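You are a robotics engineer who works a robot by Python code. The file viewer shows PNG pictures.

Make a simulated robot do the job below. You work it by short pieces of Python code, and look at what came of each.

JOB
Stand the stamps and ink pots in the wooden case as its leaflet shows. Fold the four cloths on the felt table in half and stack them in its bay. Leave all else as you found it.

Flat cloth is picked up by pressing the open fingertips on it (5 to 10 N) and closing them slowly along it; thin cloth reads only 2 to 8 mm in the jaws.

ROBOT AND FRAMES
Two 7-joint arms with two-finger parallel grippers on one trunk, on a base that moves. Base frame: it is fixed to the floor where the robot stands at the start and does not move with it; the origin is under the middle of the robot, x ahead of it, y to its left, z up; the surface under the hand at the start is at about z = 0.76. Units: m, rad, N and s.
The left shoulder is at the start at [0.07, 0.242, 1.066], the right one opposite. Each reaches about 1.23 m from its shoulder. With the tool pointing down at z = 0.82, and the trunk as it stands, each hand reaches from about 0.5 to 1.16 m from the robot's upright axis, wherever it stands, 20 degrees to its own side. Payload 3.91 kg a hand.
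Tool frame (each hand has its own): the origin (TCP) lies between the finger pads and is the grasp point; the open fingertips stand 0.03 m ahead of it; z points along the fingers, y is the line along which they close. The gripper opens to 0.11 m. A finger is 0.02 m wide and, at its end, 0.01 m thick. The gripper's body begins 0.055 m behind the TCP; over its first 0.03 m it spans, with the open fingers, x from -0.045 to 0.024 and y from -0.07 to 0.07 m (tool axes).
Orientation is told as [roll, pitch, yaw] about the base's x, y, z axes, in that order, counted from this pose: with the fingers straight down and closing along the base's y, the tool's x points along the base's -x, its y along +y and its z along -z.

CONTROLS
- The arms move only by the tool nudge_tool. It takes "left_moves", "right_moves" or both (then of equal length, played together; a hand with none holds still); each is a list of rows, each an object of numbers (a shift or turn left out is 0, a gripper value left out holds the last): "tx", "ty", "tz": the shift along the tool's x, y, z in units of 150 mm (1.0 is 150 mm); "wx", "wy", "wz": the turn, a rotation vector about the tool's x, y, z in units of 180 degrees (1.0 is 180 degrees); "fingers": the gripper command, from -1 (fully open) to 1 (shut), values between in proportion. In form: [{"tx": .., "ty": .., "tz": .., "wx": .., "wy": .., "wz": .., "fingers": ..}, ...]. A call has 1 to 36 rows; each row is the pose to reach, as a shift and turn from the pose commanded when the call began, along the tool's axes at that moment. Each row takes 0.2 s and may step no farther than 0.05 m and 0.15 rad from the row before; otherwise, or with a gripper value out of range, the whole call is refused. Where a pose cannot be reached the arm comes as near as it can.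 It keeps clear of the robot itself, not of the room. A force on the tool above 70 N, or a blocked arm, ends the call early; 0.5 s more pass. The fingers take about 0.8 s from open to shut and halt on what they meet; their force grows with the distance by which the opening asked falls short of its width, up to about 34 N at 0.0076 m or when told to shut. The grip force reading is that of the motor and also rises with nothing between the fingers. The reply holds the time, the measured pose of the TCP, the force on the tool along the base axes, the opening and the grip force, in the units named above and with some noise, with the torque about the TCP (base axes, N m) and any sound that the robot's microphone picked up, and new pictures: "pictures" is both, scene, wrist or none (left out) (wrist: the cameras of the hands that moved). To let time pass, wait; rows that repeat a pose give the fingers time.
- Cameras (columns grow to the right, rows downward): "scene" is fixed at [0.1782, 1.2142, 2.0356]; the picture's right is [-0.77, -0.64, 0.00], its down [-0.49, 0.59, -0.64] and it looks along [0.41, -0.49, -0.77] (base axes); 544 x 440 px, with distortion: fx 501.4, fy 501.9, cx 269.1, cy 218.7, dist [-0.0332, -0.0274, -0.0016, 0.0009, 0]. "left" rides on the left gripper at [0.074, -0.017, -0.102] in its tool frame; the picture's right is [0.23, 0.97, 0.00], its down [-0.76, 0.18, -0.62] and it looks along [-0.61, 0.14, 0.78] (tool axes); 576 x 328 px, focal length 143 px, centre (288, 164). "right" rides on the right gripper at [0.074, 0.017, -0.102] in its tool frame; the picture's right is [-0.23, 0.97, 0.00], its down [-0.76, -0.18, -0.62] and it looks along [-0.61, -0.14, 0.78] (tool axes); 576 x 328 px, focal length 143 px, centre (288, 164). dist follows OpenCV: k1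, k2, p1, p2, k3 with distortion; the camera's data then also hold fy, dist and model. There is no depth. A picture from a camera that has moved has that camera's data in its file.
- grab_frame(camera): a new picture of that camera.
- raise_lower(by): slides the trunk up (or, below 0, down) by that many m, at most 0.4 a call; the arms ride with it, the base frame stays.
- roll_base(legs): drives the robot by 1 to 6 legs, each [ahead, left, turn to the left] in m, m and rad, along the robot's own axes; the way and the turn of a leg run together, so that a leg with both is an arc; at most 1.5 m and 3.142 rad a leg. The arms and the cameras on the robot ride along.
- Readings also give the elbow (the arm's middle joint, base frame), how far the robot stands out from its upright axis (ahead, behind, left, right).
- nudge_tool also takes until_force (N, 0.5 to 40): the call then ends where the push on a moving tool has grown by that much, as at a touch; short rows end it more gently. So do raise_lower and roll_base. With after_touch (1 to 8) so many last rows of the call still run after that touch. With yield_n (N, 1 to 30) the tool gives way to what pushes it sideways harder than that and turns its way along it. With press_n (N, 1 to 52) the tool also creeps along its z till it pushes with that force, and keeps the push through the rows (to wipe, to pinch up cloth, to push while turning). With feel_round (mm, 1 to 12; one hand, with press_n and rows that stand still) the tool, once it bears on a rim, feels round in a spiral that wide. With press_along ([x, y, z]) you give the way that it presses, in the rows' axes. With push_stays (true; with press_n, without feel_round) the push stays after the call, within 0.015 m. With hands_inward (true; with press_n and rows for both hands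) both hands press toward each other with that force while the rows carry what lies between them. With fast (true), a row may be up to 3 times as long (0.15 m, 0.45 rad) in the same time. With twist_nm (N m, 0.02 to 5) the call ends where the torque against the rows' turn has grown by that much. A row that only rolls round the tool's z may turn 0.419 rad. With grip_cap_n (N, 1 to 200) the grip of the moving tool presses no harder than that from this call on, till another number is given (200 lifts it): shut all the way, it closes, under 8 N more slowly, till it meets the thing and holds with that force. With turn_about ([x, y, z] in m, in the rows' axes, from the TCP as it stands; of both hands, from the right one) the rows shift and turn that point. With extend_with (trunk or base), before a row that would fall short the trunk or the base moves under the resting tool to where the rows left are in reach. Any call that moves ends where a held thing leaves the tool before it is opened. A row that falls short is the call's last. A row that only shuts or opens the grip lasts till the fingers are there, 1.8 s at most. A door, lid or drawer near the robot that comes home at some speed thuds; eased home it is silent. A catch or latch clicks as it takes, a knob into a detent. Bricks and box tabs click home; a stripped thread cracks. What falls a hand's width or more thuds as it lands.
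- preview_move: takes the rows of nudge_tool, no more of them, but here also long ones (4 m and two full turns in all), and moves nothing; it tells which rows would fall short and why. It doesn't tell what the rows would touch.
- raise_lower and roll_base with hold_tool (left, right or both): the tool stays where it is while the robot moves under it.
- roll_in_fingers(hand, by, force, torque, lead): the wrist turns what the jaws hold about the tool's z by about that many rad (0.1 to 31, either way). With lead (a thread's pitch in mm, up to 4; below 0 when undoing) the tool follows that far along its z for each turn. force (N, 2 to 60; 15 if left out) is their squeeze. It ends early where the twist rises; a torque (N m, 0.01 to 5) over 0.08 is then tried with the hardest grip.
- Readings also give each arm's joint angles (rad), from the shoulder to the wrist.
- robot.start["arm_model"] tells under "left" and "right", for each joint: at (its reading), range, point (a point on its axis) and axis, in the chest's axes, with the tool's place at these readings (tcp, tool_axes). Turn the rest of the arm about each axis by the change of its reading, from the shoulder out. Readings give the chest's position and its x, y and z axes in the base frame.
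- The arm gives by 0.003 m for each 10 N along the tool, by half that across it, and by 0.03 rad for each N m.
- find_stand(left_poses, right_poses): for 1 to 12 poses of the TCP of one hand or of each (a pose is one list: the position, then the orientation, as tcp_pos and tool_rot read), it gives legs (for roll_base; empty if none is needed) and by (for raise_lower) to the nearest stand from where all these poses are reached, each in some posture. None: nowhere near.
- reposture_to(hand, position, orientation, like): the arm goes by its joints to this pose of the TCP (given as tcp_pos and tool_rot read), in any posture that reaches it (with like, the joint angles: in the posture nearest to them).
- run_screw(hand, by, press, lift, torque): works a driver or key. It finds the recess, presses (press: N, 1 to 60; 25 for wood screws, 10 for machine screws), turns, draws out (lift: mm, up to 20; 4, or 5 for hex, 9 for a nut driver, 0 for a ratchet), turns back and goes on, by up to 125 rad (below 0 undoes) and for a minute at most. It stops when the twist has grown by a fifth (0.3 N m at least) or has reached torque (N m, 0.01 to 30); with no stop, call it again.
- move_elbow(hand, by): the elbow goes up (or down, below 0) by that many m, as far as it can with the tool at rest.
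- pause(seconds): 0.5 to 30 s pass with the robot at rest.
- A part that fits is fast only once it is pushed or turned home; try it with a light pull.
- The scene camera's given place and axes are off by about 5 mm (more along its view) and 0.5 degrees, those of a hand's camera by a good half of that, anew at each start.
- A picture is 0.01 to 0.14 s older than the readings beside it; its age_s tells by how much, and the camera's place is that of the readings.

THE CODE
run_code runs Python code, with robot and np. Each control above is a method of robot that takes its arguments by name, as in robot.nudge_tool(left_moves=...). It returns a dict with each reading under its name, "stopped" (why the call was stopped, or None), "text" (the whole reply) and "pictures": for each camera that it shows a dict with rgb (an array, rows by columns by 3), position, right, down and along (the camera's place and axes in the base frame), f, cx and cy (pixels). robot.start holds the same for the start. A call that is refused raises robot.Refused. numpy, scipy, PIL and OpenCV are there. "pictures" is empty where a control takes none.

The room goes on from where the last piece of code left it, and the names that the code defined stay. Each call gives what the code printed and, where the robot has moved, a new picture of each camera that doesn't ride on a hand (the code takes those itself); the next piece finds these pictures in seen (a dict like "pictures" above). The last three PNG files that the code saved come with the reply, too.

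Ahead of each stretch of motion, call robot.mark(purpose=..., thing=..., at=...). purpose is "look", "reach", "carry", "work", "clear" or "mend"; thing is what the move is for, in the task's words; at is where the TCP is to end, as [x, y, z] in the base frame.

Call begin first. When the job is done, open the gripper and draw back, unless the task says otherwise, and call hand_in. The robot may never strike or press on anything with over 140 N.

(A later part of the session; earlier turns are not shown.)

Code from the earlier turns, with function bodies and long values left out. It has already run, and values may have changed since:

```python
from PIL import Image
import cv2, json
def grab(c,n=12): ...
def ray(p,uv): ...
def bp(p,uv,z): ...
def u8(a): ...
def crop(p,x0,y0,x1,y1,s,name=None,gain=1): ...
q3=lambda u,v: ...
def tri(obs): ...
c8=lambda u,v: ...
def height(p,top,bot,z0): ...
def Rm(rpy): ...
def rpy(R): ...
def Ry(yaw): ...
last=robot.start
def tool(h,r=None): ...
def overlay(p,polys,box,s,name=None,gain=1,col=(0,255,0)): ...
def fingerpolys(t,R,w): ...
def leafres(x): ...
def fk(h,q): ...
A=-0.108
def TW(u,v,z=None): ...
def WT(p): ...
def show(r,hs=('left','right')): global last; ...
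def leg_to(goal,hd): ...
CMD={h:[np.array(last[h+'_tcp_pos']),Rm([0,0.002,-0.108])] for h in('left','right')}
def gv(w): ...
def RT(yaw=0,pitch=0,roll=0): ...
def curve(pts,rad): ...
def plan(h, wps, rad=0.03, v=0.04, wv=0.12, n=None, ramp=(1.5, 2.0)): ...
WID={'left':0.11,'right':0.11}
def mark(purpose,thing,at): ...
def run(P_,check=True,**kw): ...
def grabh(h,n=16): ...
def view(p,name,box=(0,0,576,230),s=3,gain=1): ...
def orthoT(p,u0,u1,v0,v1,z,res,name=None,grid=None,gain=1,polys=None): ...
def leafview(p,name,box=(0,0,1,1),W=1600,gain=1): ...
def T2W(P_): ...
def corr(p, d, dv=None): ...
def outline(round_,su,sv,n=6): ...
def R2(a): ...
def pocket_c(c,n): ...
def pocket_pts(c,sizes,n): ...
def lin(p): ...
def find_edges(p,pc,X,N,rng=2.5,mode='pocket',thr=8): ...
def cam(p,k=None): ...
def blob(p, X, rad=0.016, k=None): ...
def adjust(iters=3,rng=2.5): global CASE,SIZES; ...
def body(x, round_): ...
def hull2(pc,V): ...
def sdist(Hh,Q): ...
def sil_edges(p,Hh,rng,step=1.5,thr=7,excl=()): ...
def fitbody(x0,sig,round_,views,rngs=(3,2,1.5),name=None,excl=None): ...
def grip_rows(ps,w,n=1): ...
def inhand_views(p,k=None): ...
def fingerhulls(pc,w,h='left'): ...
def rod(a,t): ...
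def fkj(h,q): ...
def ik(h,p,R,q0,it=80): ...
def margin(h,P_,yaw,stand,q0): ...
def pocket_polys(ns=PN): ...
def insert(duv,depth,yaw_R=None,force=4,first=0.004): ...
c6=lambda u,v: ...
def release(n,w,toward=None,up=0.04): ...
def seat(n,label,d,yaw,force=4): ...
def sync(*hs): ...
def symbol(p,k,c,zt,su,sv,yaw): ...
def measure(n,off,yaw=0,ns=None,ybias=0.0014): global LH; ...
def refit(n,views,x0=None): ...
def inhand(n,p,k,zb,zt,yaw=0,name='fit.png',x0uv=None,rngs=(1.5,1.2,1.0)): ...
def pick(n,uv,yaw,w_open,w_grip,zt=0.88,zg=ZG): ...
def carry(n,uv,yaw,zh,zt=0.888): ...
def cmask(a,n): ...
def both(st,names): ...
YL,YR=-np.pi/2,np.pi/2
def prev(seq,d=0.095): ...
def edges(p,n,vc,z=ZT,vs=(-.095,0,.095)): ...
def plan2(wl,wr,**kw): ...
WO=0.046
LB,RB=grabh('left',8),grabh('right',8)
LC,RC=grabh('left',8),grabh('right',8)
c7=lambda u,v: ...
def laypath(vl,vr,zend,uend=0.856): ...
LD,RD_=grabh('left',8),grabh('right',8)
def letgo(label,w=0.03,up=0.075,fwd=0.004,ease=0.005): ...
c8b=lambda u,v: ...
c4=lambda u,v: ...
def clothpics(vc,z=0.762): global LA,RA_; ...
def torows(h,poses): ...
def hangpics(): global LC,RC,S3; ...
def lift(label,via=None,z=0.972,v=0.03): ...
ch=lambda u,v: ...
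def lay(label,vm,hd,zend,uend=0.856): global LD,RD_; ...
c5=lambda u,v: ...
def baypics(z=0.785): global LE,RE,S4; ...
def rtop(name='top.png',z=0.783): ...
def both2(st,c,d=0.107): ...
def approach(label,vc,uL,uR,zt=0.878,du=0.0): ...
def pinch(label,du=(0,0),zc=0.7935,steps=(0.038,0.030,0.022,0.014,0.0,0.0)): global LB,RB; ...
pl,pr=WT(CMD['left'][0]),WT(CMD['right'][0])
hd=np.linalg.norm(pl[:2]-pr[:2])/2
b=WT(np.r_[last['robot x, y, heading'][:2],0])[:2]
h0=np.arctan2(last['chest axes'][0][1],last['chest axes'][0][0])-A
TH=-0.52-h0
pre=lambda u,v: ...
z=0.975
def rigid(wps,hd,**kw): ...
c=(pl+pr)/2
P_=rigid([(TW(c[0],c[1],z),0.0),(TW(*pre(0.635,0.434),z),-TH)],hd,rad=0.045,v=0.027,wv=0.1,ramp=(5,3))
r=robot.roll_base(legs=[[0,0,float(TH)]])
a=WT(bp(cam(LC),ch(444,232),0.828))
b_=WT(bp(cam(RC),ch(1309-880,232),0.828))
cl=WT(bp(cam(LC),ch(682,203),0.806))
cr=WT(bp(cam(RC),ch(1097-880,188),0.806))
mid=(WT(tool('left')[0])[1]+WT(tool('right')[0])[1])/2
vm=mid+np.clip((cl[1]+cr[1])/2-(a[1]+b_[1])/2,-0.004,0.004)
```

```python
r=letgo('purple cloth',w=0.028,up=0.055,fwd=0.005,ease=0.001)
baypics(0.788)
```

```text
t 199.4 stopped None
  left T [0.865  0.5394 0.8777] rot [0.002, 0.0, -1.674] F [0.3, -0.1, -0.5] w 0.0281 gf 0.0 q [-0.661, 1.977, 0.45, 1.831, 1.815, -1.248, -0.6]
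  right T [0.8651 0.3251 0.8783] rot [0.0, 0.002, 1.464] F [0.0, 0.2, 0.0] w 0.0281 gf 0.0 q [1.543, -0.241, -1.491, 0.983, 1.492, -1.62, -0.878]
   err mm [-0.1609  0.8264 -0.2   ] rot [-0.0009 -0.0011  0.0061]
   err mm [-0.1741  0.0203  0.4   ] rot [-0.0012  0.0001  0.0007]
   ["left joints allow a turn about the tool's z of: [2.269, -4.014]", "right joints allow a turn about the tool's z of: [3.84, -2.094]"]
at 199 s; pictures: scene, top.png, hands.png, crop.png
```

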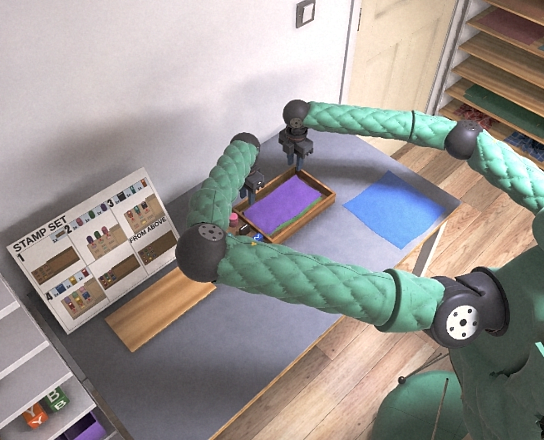

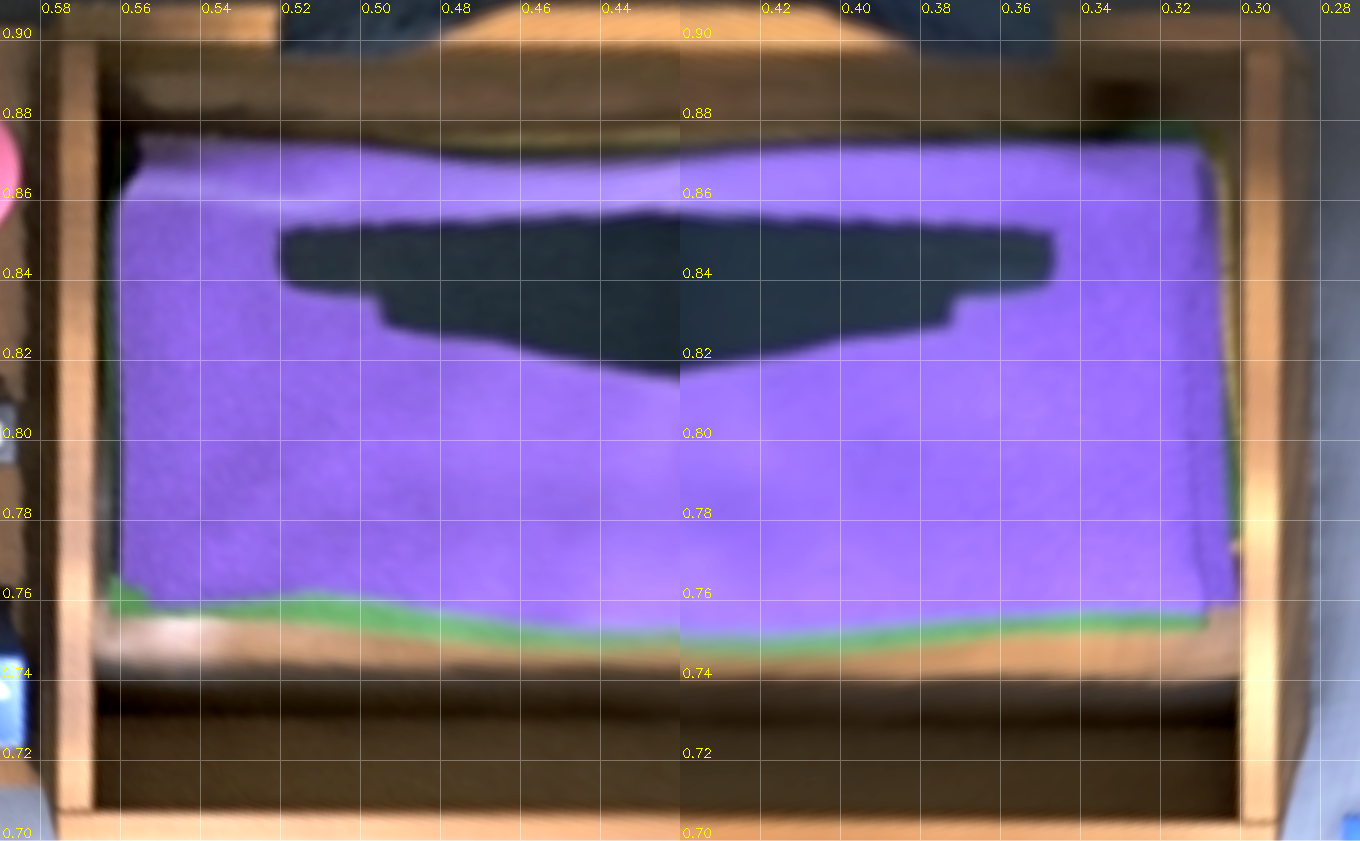

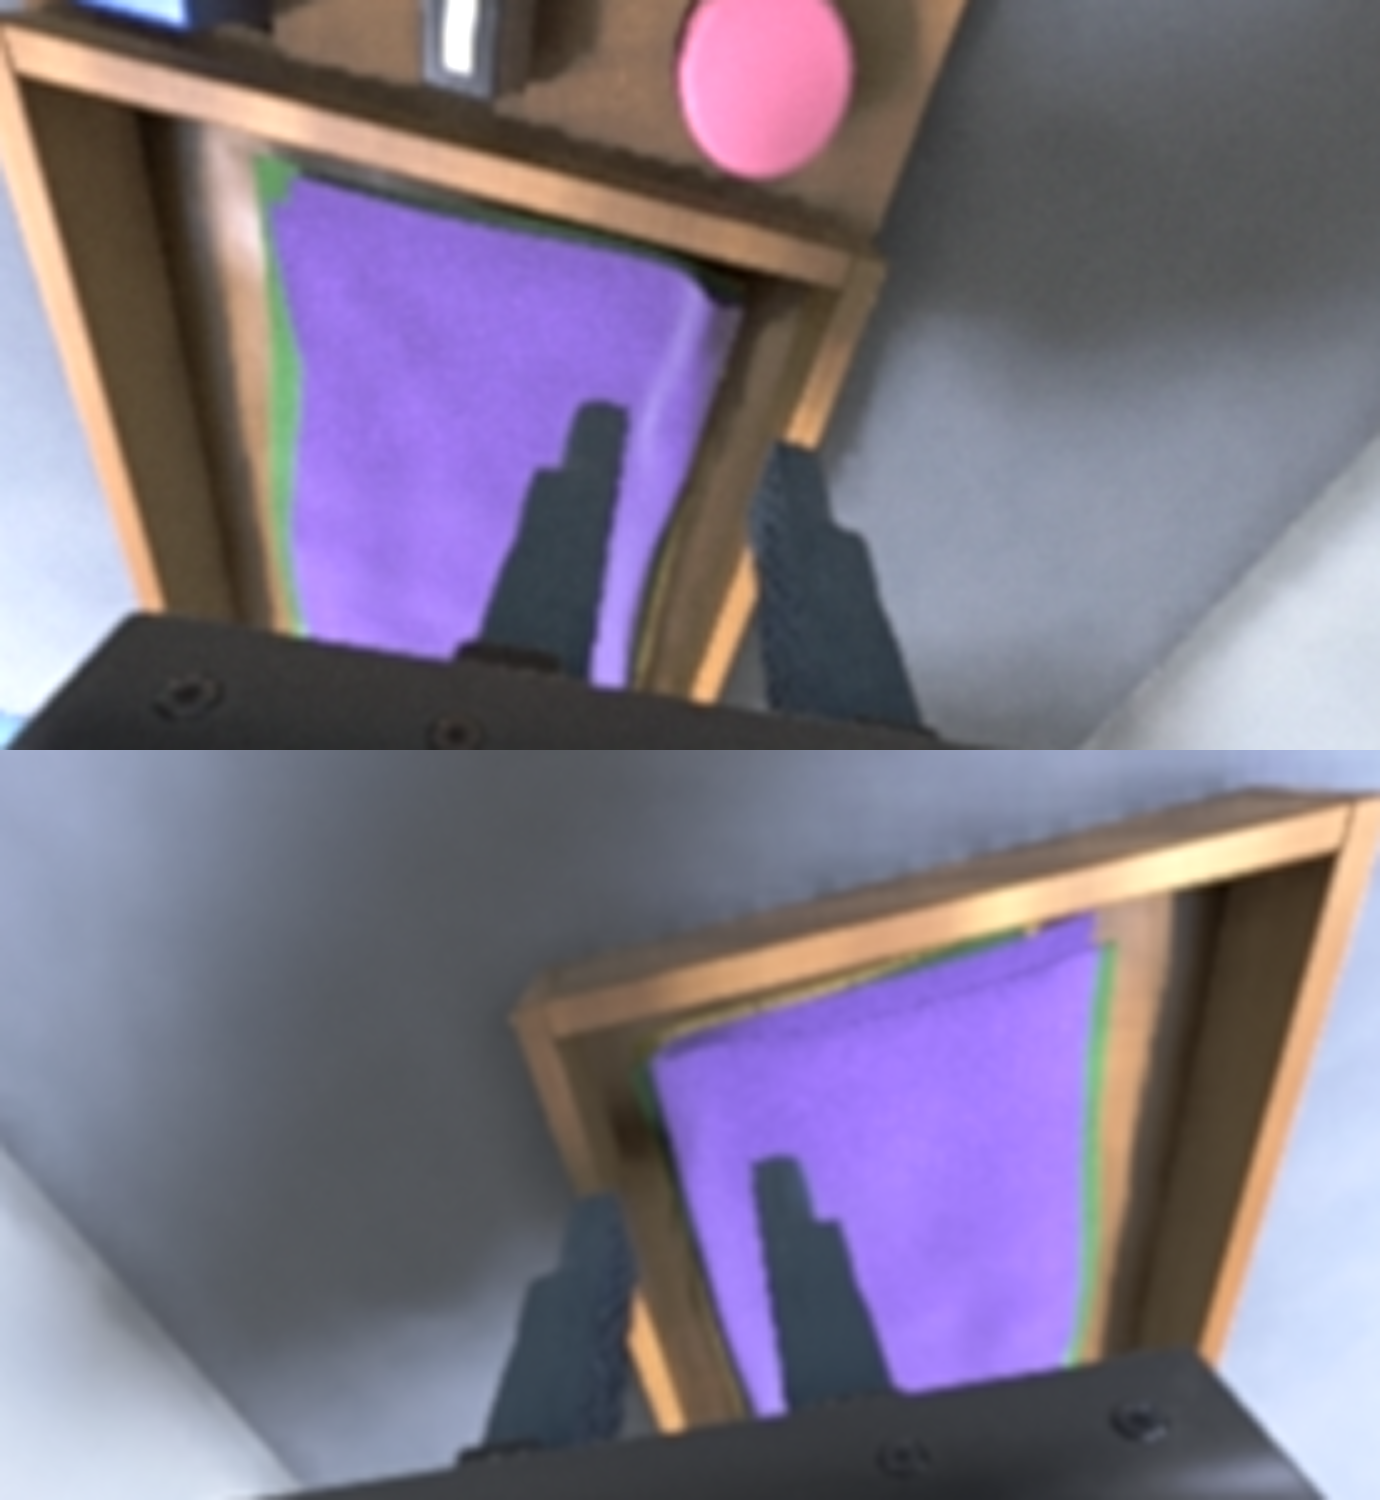

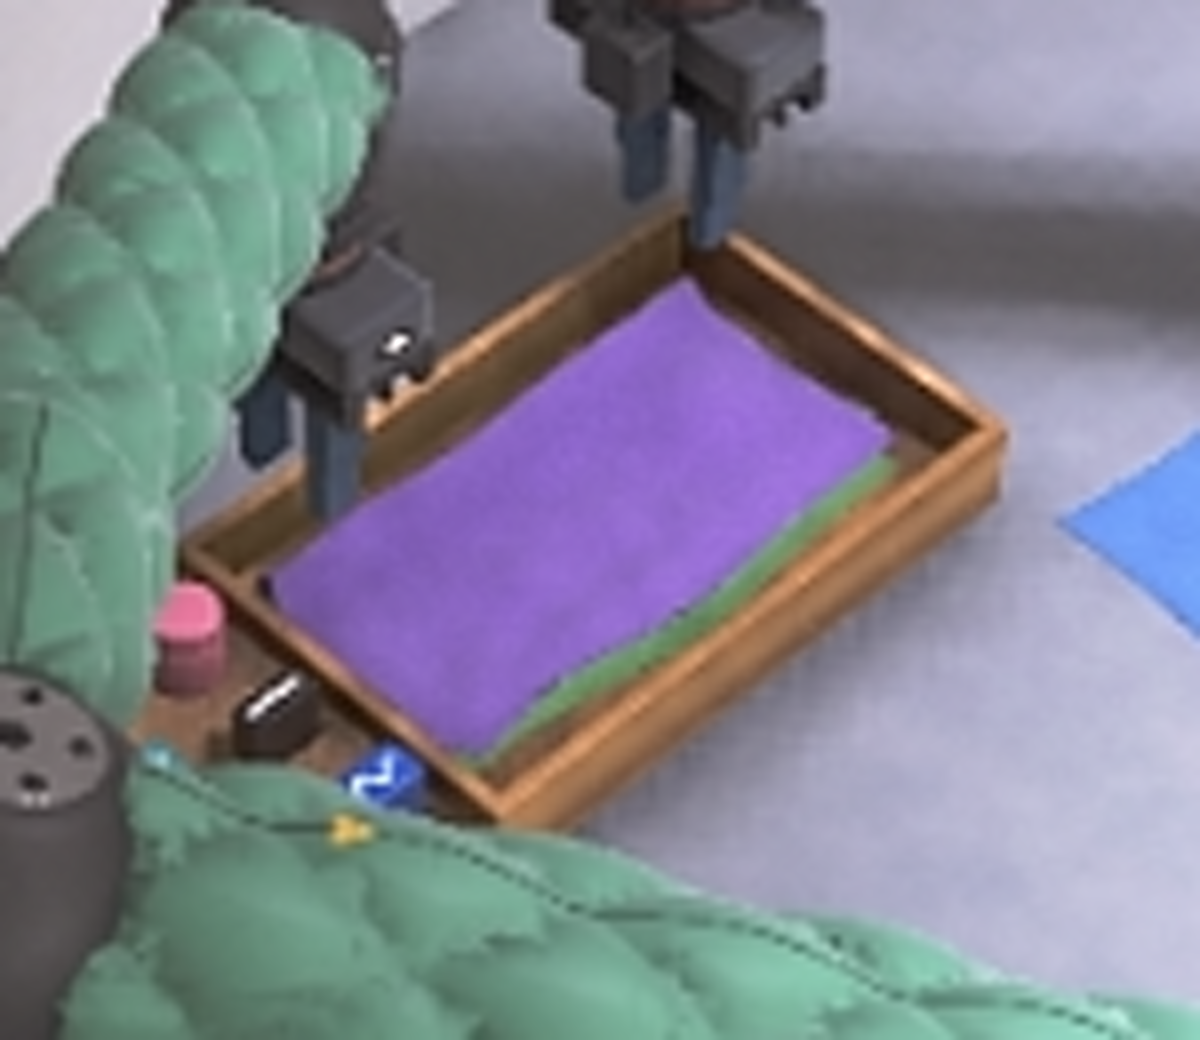

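```python
vc=0.1655
approach('blue cloth',vc,0.5565,0.5505,du=0.012)
```

```text
t 203.4 stopped None
  left T [0.5559 0.2719 0.8002] rot [0.002, 0.0, -1.682] F [0.1, 0.3, -0.3] w 0.0461 gf 0.1 q [-0.96, 2.442, 0.689, 2.307, 1.63, -0.941, 0.335]
  right T [0.5509 0.0589 0.7981] rot [0.0, 0.0, 1.464] F [0.2, -0.2, -0.2] w 0.0461 gf 0.1 q [1.424, 0.55, -1.539, 1.976, 1.428, -1.576, -0.672]
   err mm [-0.57  -0.592  0.2  ] rot [-0.0002 -0.002  -0.0032]
   err mm [ 0.3584  0.4204 -1.9   ] rot [0.     0.     0.0012]
   ["left joints allow a turn about the tool's z of: [3.316, -2.618]", "right joints allow a turn about the tool's z of: [3.84, -2.269]"]
at 203 s; pictures: scene, top.png
```

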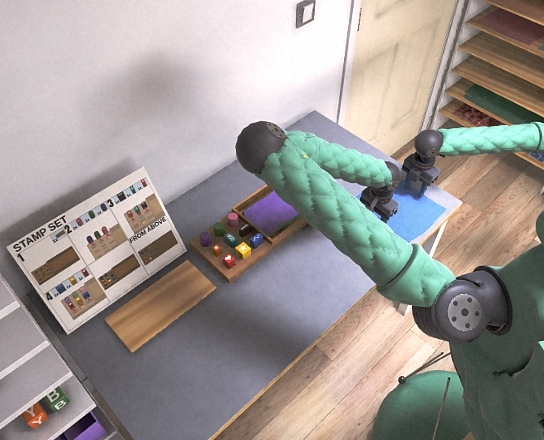

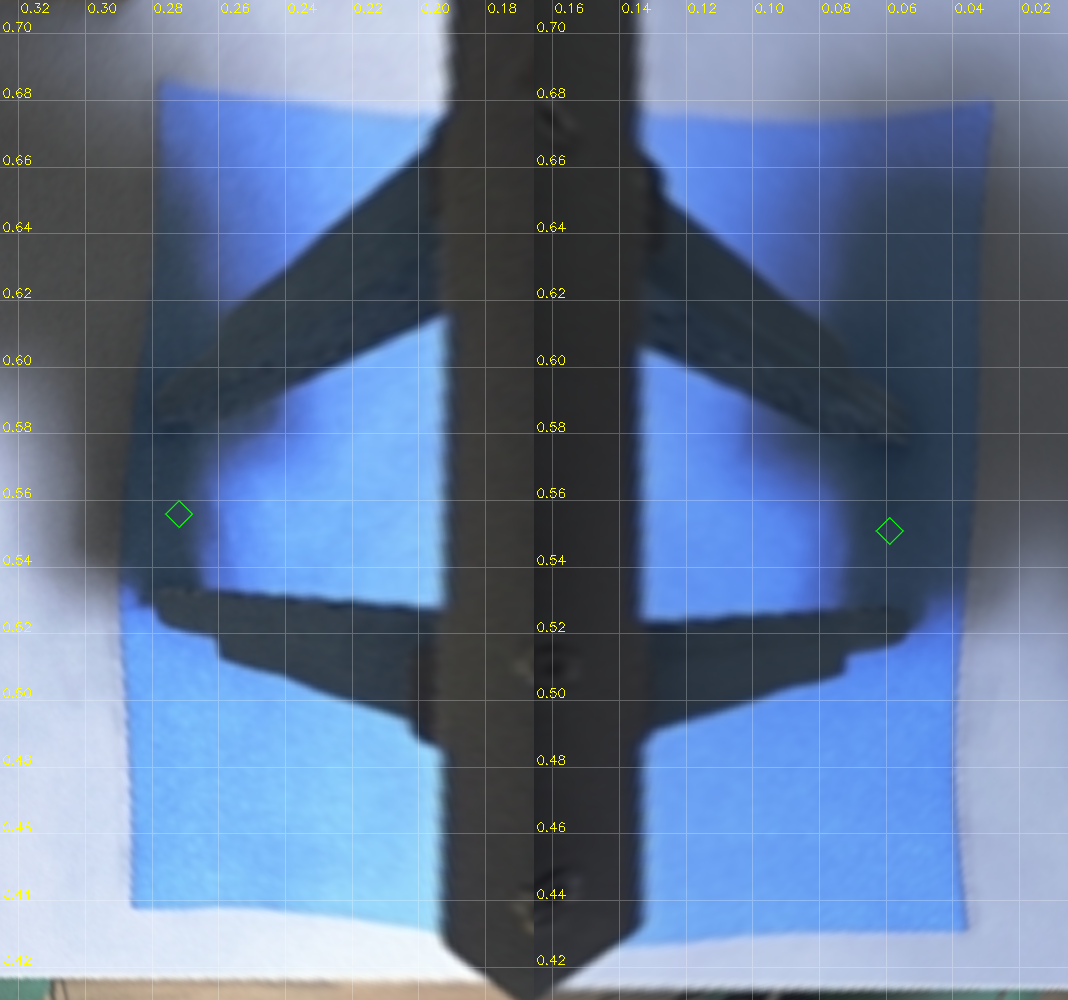

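```python
def pinch(label,du=(0,0),dv=0,zc=0.7935,steps=(0.038,0.030,0.022,0.014,0.0,0.0)):
    global LB,RB
    sync('left','right'); P_={}
    for h,y,s,d in(('left',YL,1,du[0]),('right',YR,-1,du[1])):
        p=CMD[h][0]+TW(d,dv,0); p1=np.r_[p[:2],zc]
        P_[h]=[(p-[0,0,0.001],RT(y),WO)]+[(p1,RT(y),WO)]*4+[(p1,RT(y),w) for w in steps]
    mark('work',label,P_['left'][-1][0])
    r=run(P_,press_n=7)
    LB,RB=grabh('left',8),grabh('right',8)
    Image.fromarray(np.concatenate([crop(p,130,60,446,200,5,gain=1.2) for p in(LB,RB)],0)).save('hands.png')
    vc=(WT(tool('left')[0])[1]+WT(tool('right')[0])[1])/2
    Image.fromarray(np.concatenate([orthoT(cam(p),0.42,0.70,a,b,0.762,0.0003,grid=0.02,gain=1.2)[:930] for p,a,b in((LB,vc,vc+0.16),(RB,vc-0.16,vc))],1)).save('top.png')
pinch('blue cloth',(0,-0.0015),-0.003)
```

```text
t 211.6 stopped None
  left T [0.5558 0.2688 0.7916] rot [-0.005, 0.002, -1.676] F [-1.8, 0.7, 6.7] w 0.0022 gf 34.4 q [-0.977, 2.454, 0.686, 2.295, 1.627, -0.929, 0.342]
  right T [0.5496 0.0559 0.7914] rot [0.0, -0.005, 1.464] F [-1.8, 2.2, 8.1] w 0.005 gf 4.6 q [1.41, 0.555, -1.538, 1.972, 1.421, -1.569, -0.681]
   ["left joints allow a turn about the tool's z of: [3.316, -2.618]", "right joints allow a turn about the tool's z of: [3.84, -2.269]"]
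at 212 s; pictures: scene, hands.png, top.png
```

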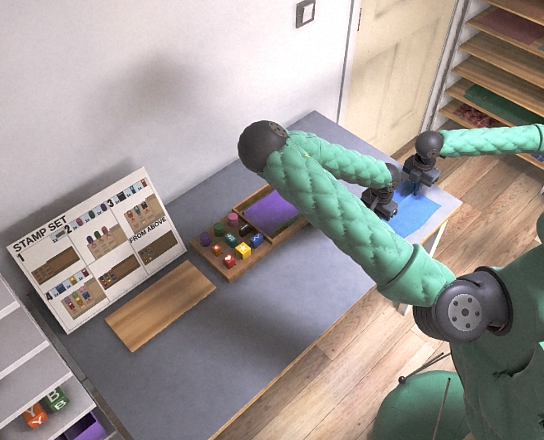

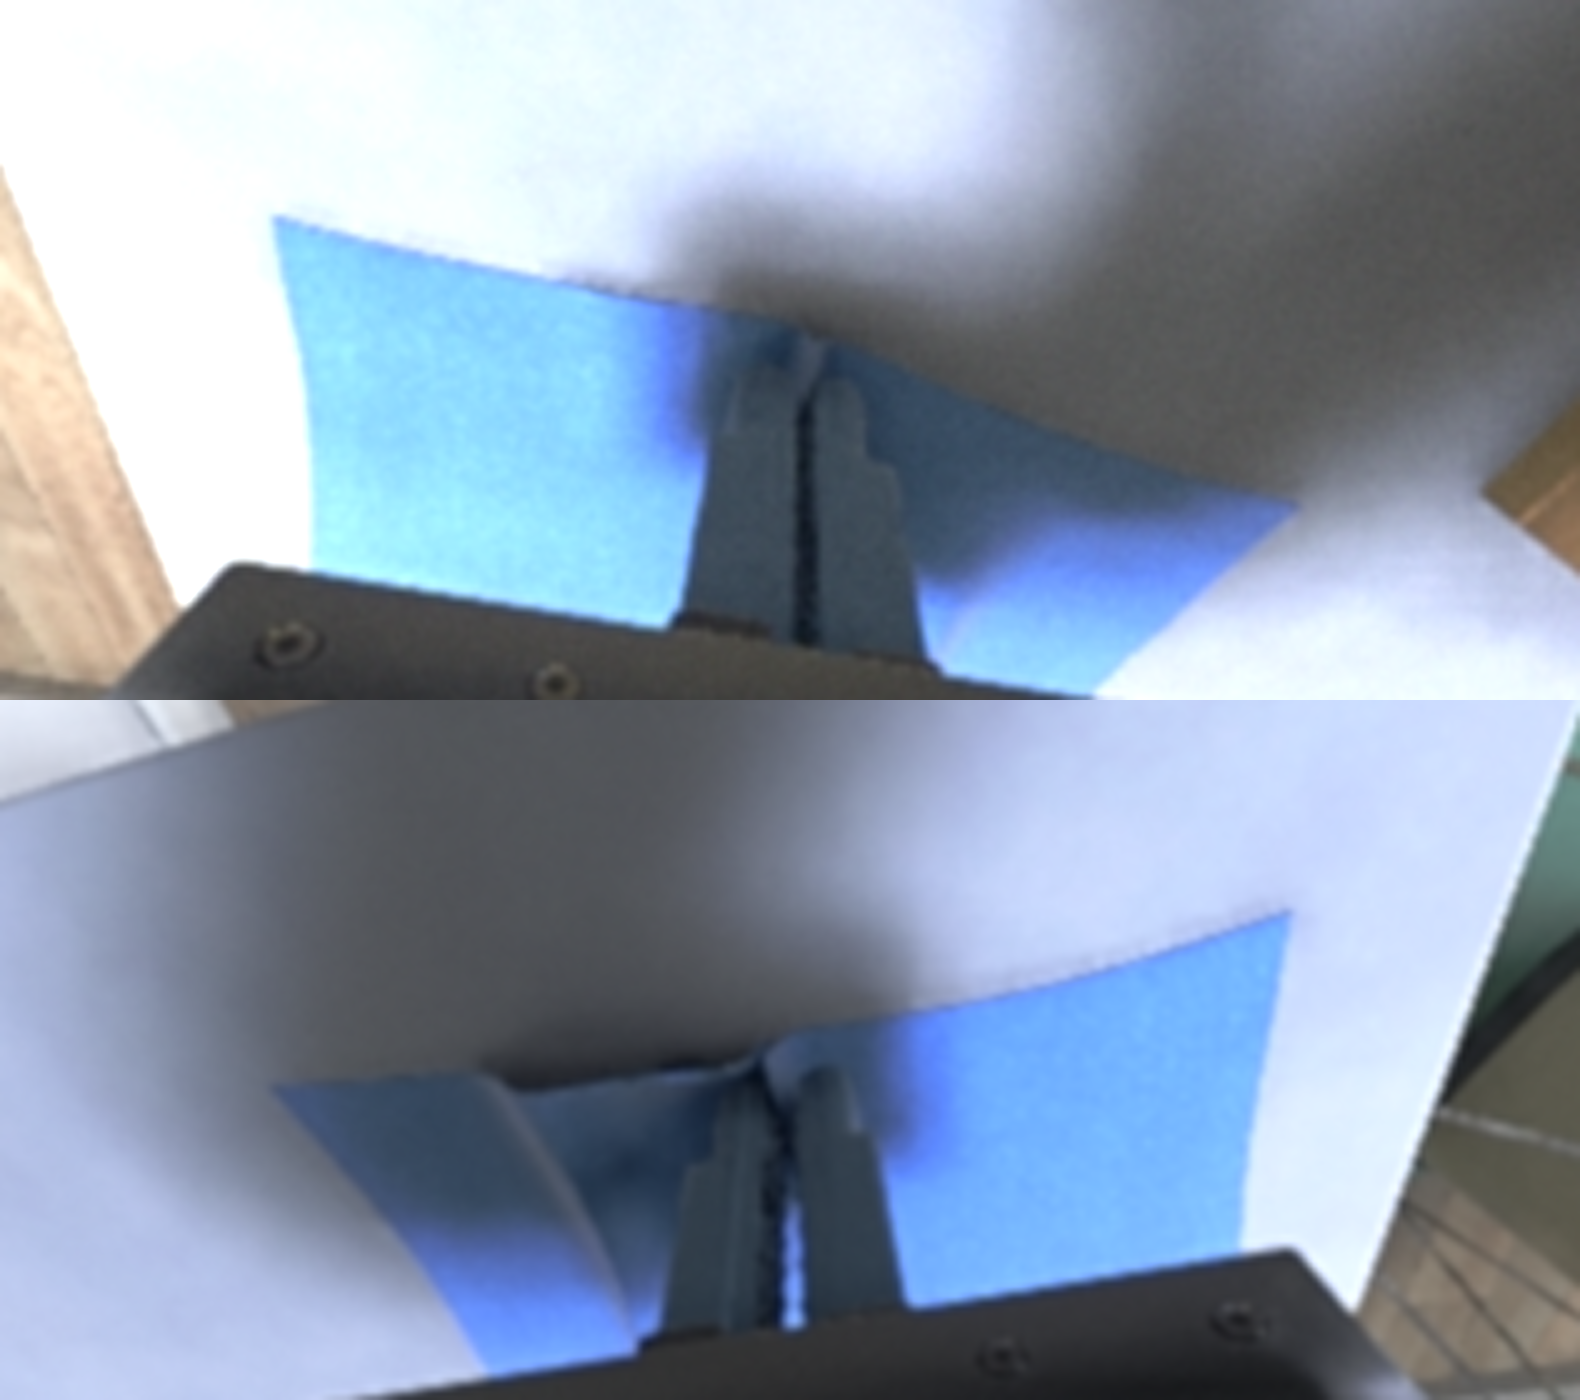

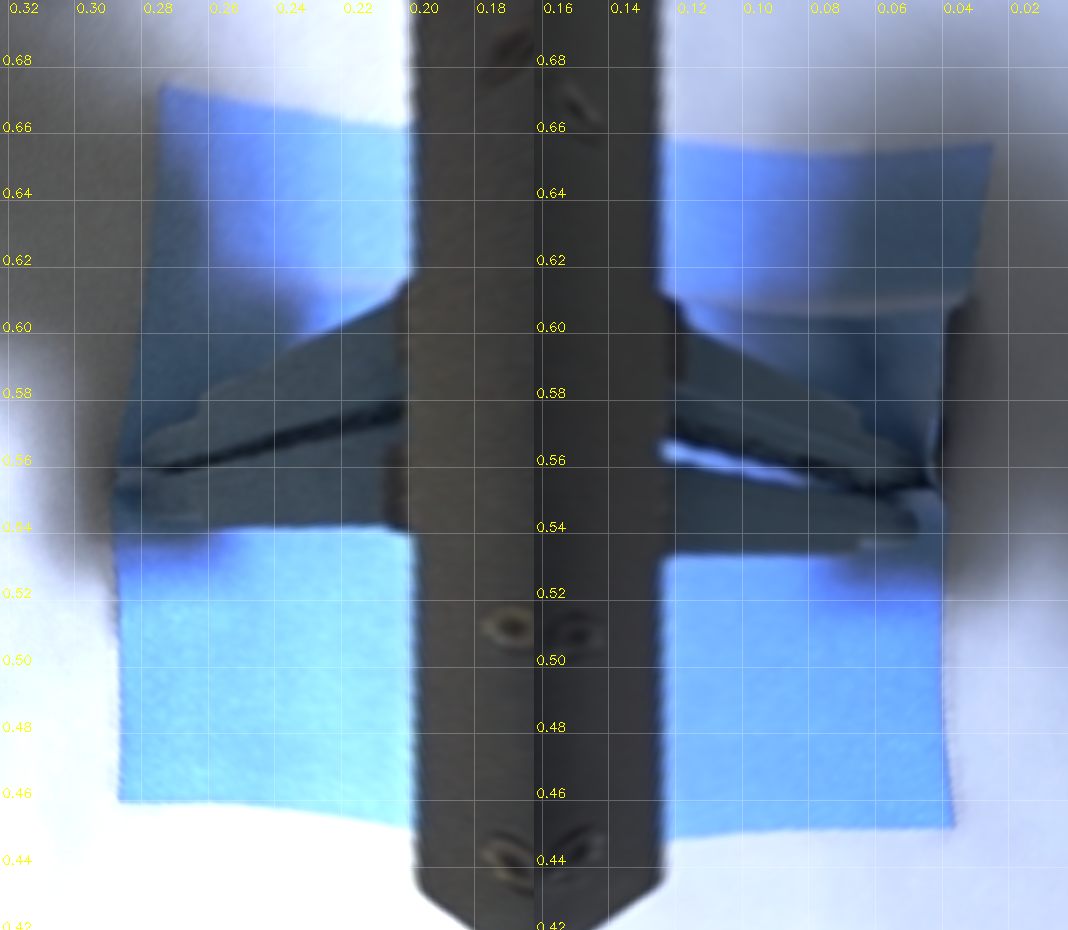

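```python
hd=lift('blue cloth',(0.64,0.434),z=0.978); hangpics()
```

```text
t 216.0 stopped None
  left T [0.6402 0.5411 0.9761] rot [0.0, 0.002, -1.675] F [0.4, -0.6, -0.2] w 0.0022 gf 34.8 q [-0.358, 1.637, 0.579, 2.327, 1.758, -1.686, -0.248]
  right T [0.6394 0.3274 0.9757] rot [-0.003, 0.0, 1.464] F [-0.2, -0.2, 0.0] w 0.0022 gf 34.3 q [1.627, 0.042, -1.428, 1.707, 1.635, -1.702, -0.424]
   err mm [ 0.2091  0.562  -1.9   ] rot [ 0.002  -0.0002  0.0038]
   err mm [-0.5684 -0.0692 -2.3   ] rot [-0.0003 -0.003   0.0012]
   ["left joints allow a turn about the tool's z of: [2.618, -3.142]", "right joints allow a turn about the tool's z of: [3.491, -2.443]"]
at 217 s; pictures: scene, hands.png, crop.png
```

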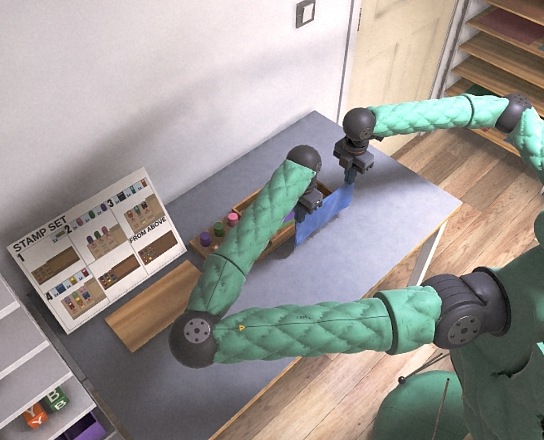

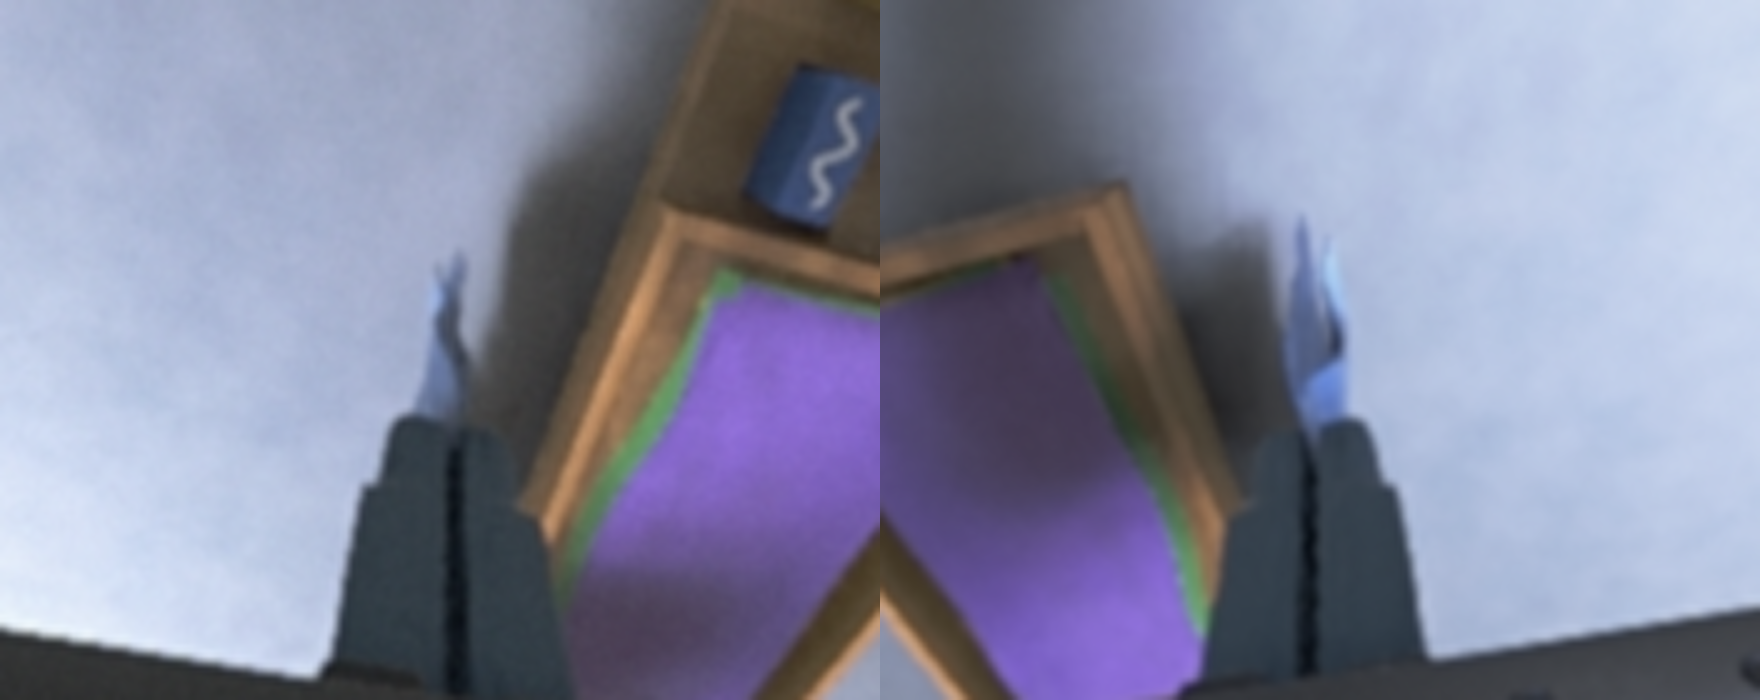

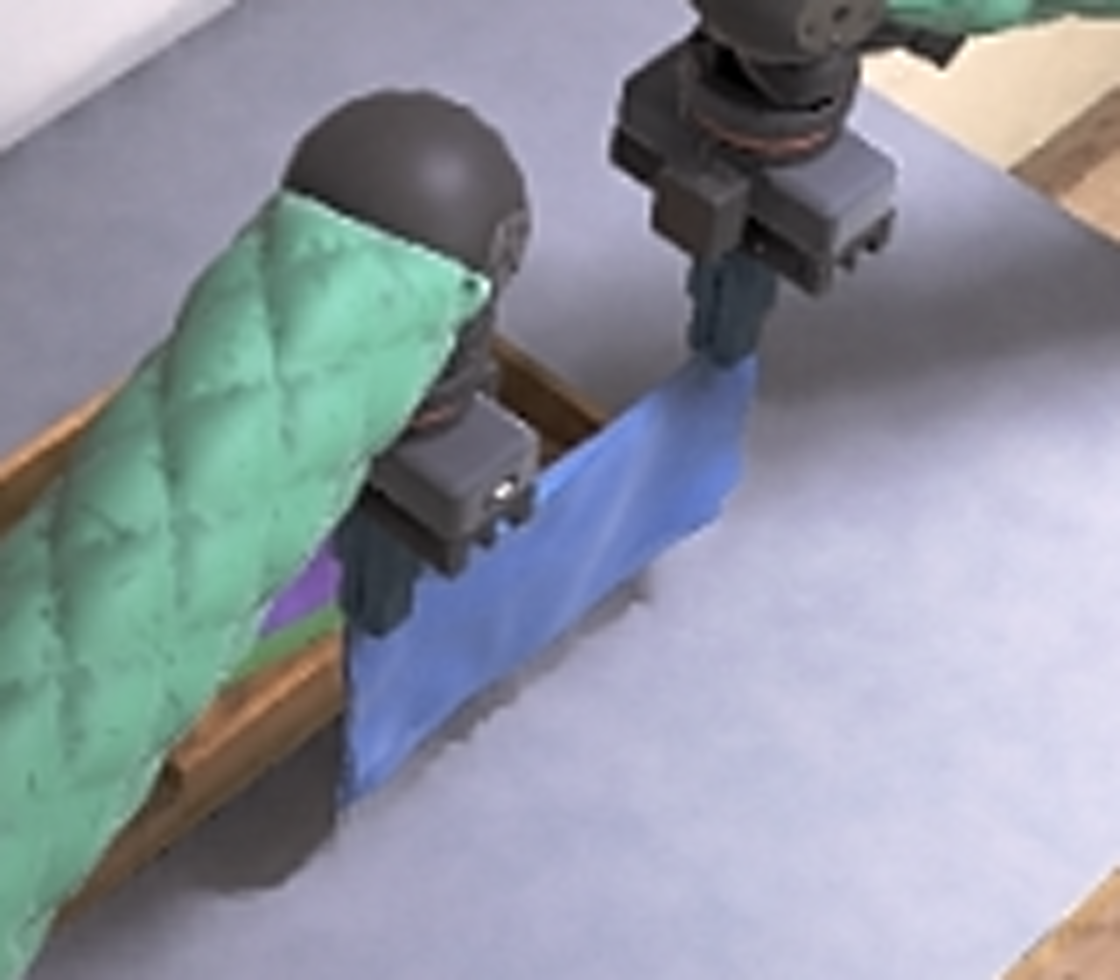

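```python
a=WT(bp(cam(LC),ch(460,250),0.824)); a2=WT(bp(cam(LC),ch(436,262),0.84)); b_=WT(bp(cam(RC),ch(1302-880,213),0.826)); print(a,a2,b_)
mid=(WT(tool('left')[0])[1]+WT(tool('right')[0])[1])/2
vm=mid+np.clip(0.4318-(max(a[1],a2[1])+b_[1])/2,-0.004,0.004); print(vm)
lay('blue cloth',vm,hd,0.8275,0.861)
```

```text
[0.6448 0.5542 0.824 ] [0.637  0.5529 0.84  ] [0.6416 0.3029 0.826 ]
0.43750862476656005
t 220.8 stopped None
  left T [0.8616 0.5433 0.8277] rot [0.0, 0.0, -1.675] F [-0.1, 0.4, 0.3] w 0.0022 gf 34.0 q [-0.778, 1.939, 0.513, 1.836, 1.745, -1.215, -0.581]
  right T [0.862  0.3313 0.8272] rot [-0.003, 0.0, 1.464] F [-0.4, -0.1, -0.1] w 0.0022 gf 34.2 q [1.513, -0.243, -1.56, 0.988, 1.501, -1.548, -0.866]
   err mm [ 0.5538 -0.6746  0.2   ] rot [0.     0.     0.0038]
   err mm [ 1.0065  0.3363 -0.3   ] rot [-0.0003 -0.003   0.0012]
   ["left joints allow a turn about the tool's z of: [2.269, -3.665]", "right joints allow a turn about the tool's z of: [3.84, -2.094]"]
at 221 s; pictures: scene, hands.png, crop.png
```

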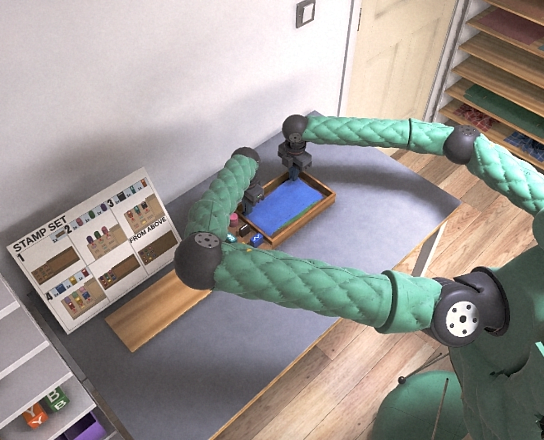

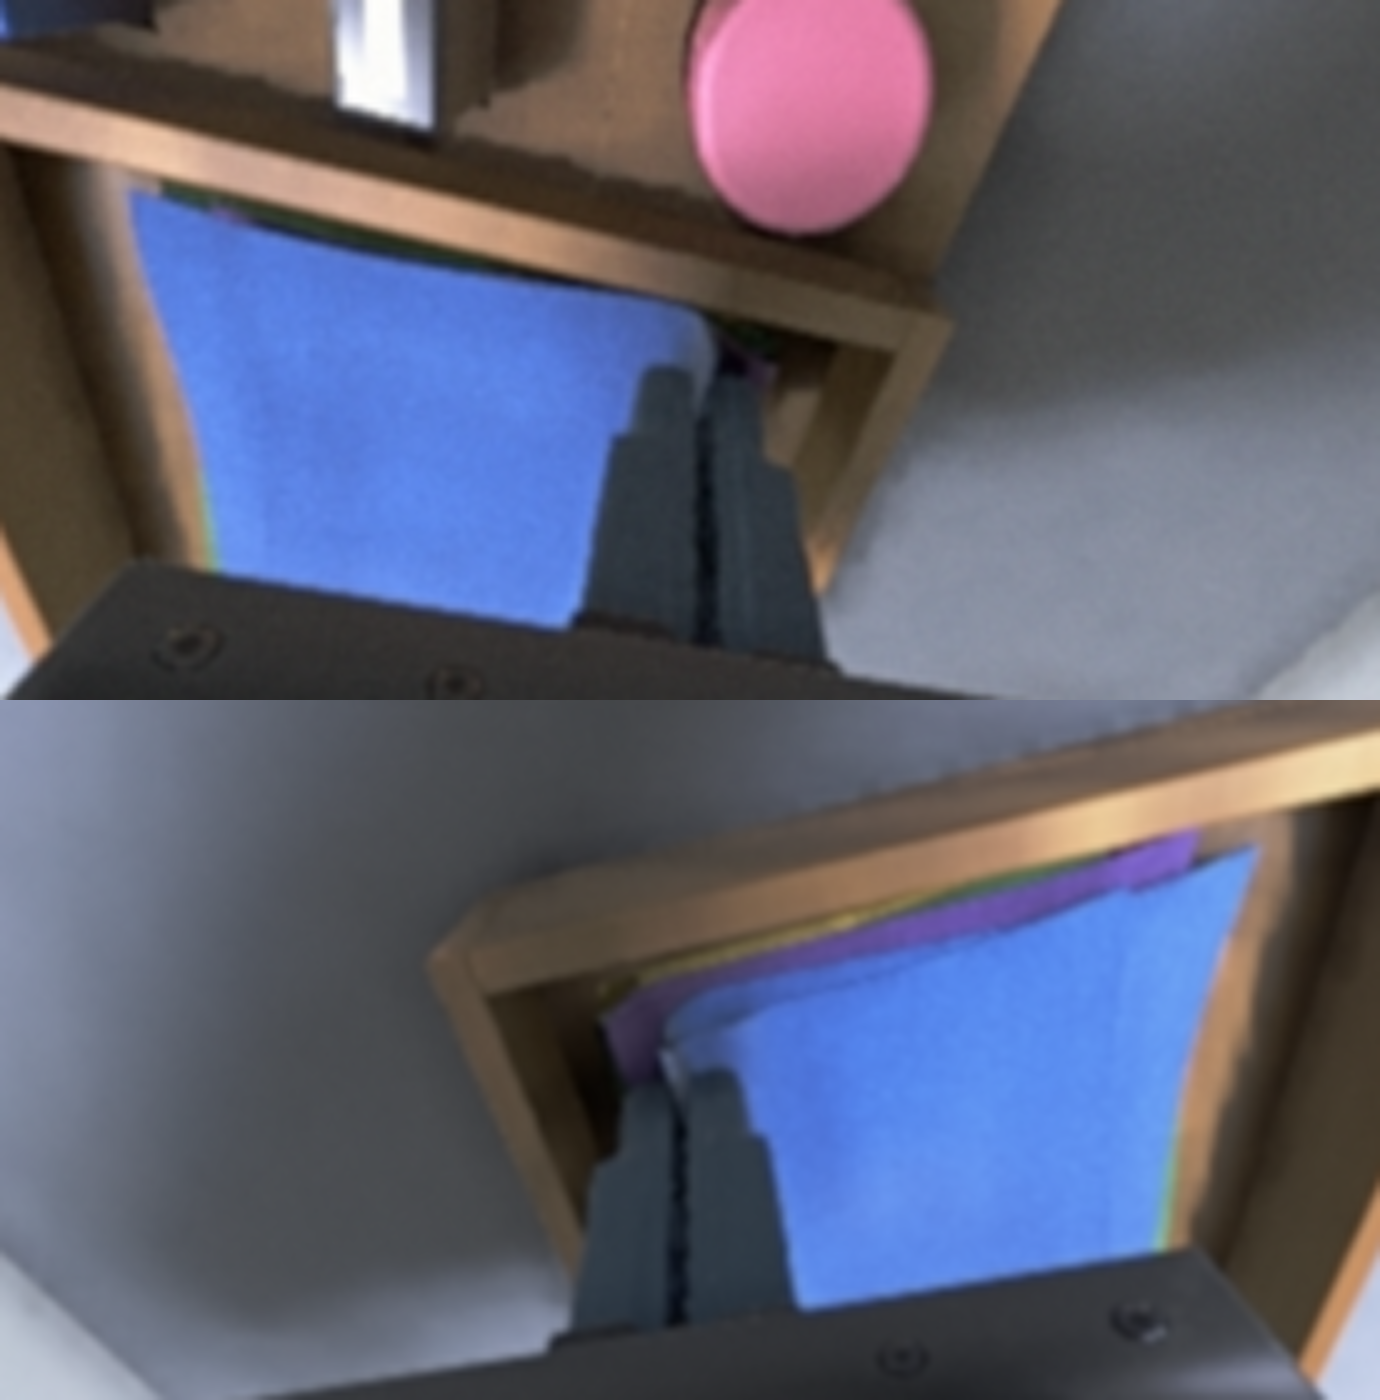

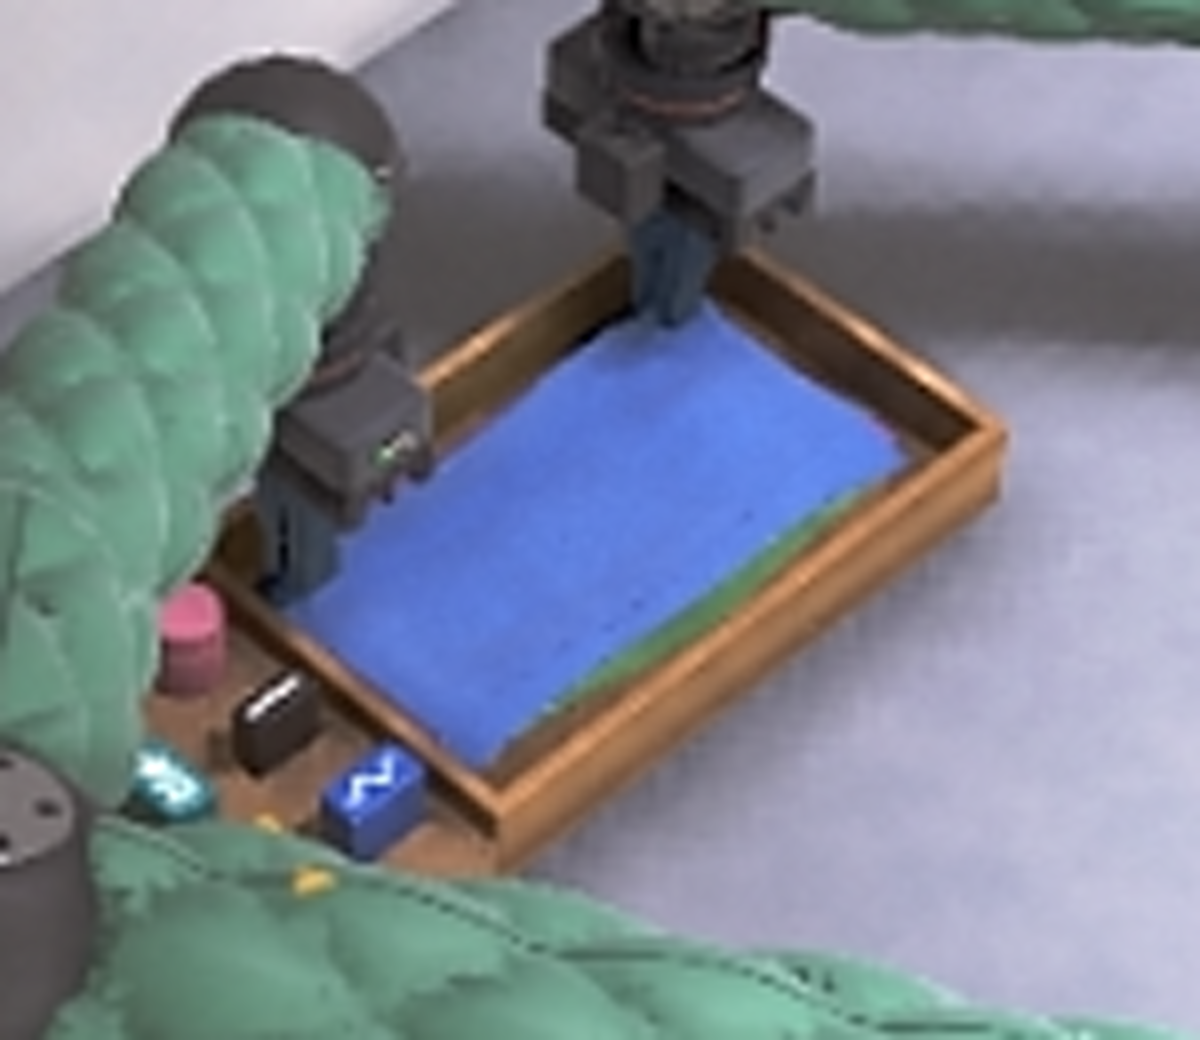

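```python
S=grab('scene',16)
c5=lambda u,v:((u+.5)/5-.5+150,(v+.5)/5-.5+60)
for z in(0.783,0.79): print(z,'R bottom',WT(bp(cam(RD_),c5(1261,145),z)),'R top',WT(bp(cam(RD_),c5(1130,188),z)),'L bottom',WT(bp(cam(LD),c5(131,187),z)),'L top?',WT(bp(cam(LD),c5(232,225),z)))
X,e=tri([(cam(RD_),c5(1261,145)),(cam(S),c8b(907,460))]); print(WT(X),e)
LD,RD_=grabh('left',30),grabh('right',30)
a=np.concatenate([orthoT(cam(p),0.71,0.89,a,b,0.789,0.0002)[...,1] for p,a,b in((LD,0.43,0.58),(RD_,0.29,0.44))],1).astype(float)
hp=a-cv2.GaussianBlur(a,(0,0),25); im=cv2.cvtColor(u8(128+hp*12),cv2.COLOR_GRAY2RGB)
for u in np.arange(0.72,0.89,0.02): cv2.putText(im,'%.2f -'%u,(700,int((0.89-u)/0.0002)+4),0,0.5,(255,255,0),1)
Image.fromarray(im).save('top.png')
```

```text
0.783 R bottom [0.7452 0.3078 0.783 ] R top [0.7685 0.3102 0.783 ] L bottom [0.7502 0.5588 0.783 ] L top? [0.7677 0.5558 0.783 ]
0.79 R bottom [0.7498 0.3053 0.79  ] R top [0.772  0.3077 0.79  ] L bottom [0.7548 0.5616 0.79  ] L top? [0.7715 0.5588 0.79  ]
[0.7426 0.3099 0.7782] [array([-0.6849,  0.627 ]), array([ 0.1989, -0.0289])]
at 221 s; pictures: top.png
```

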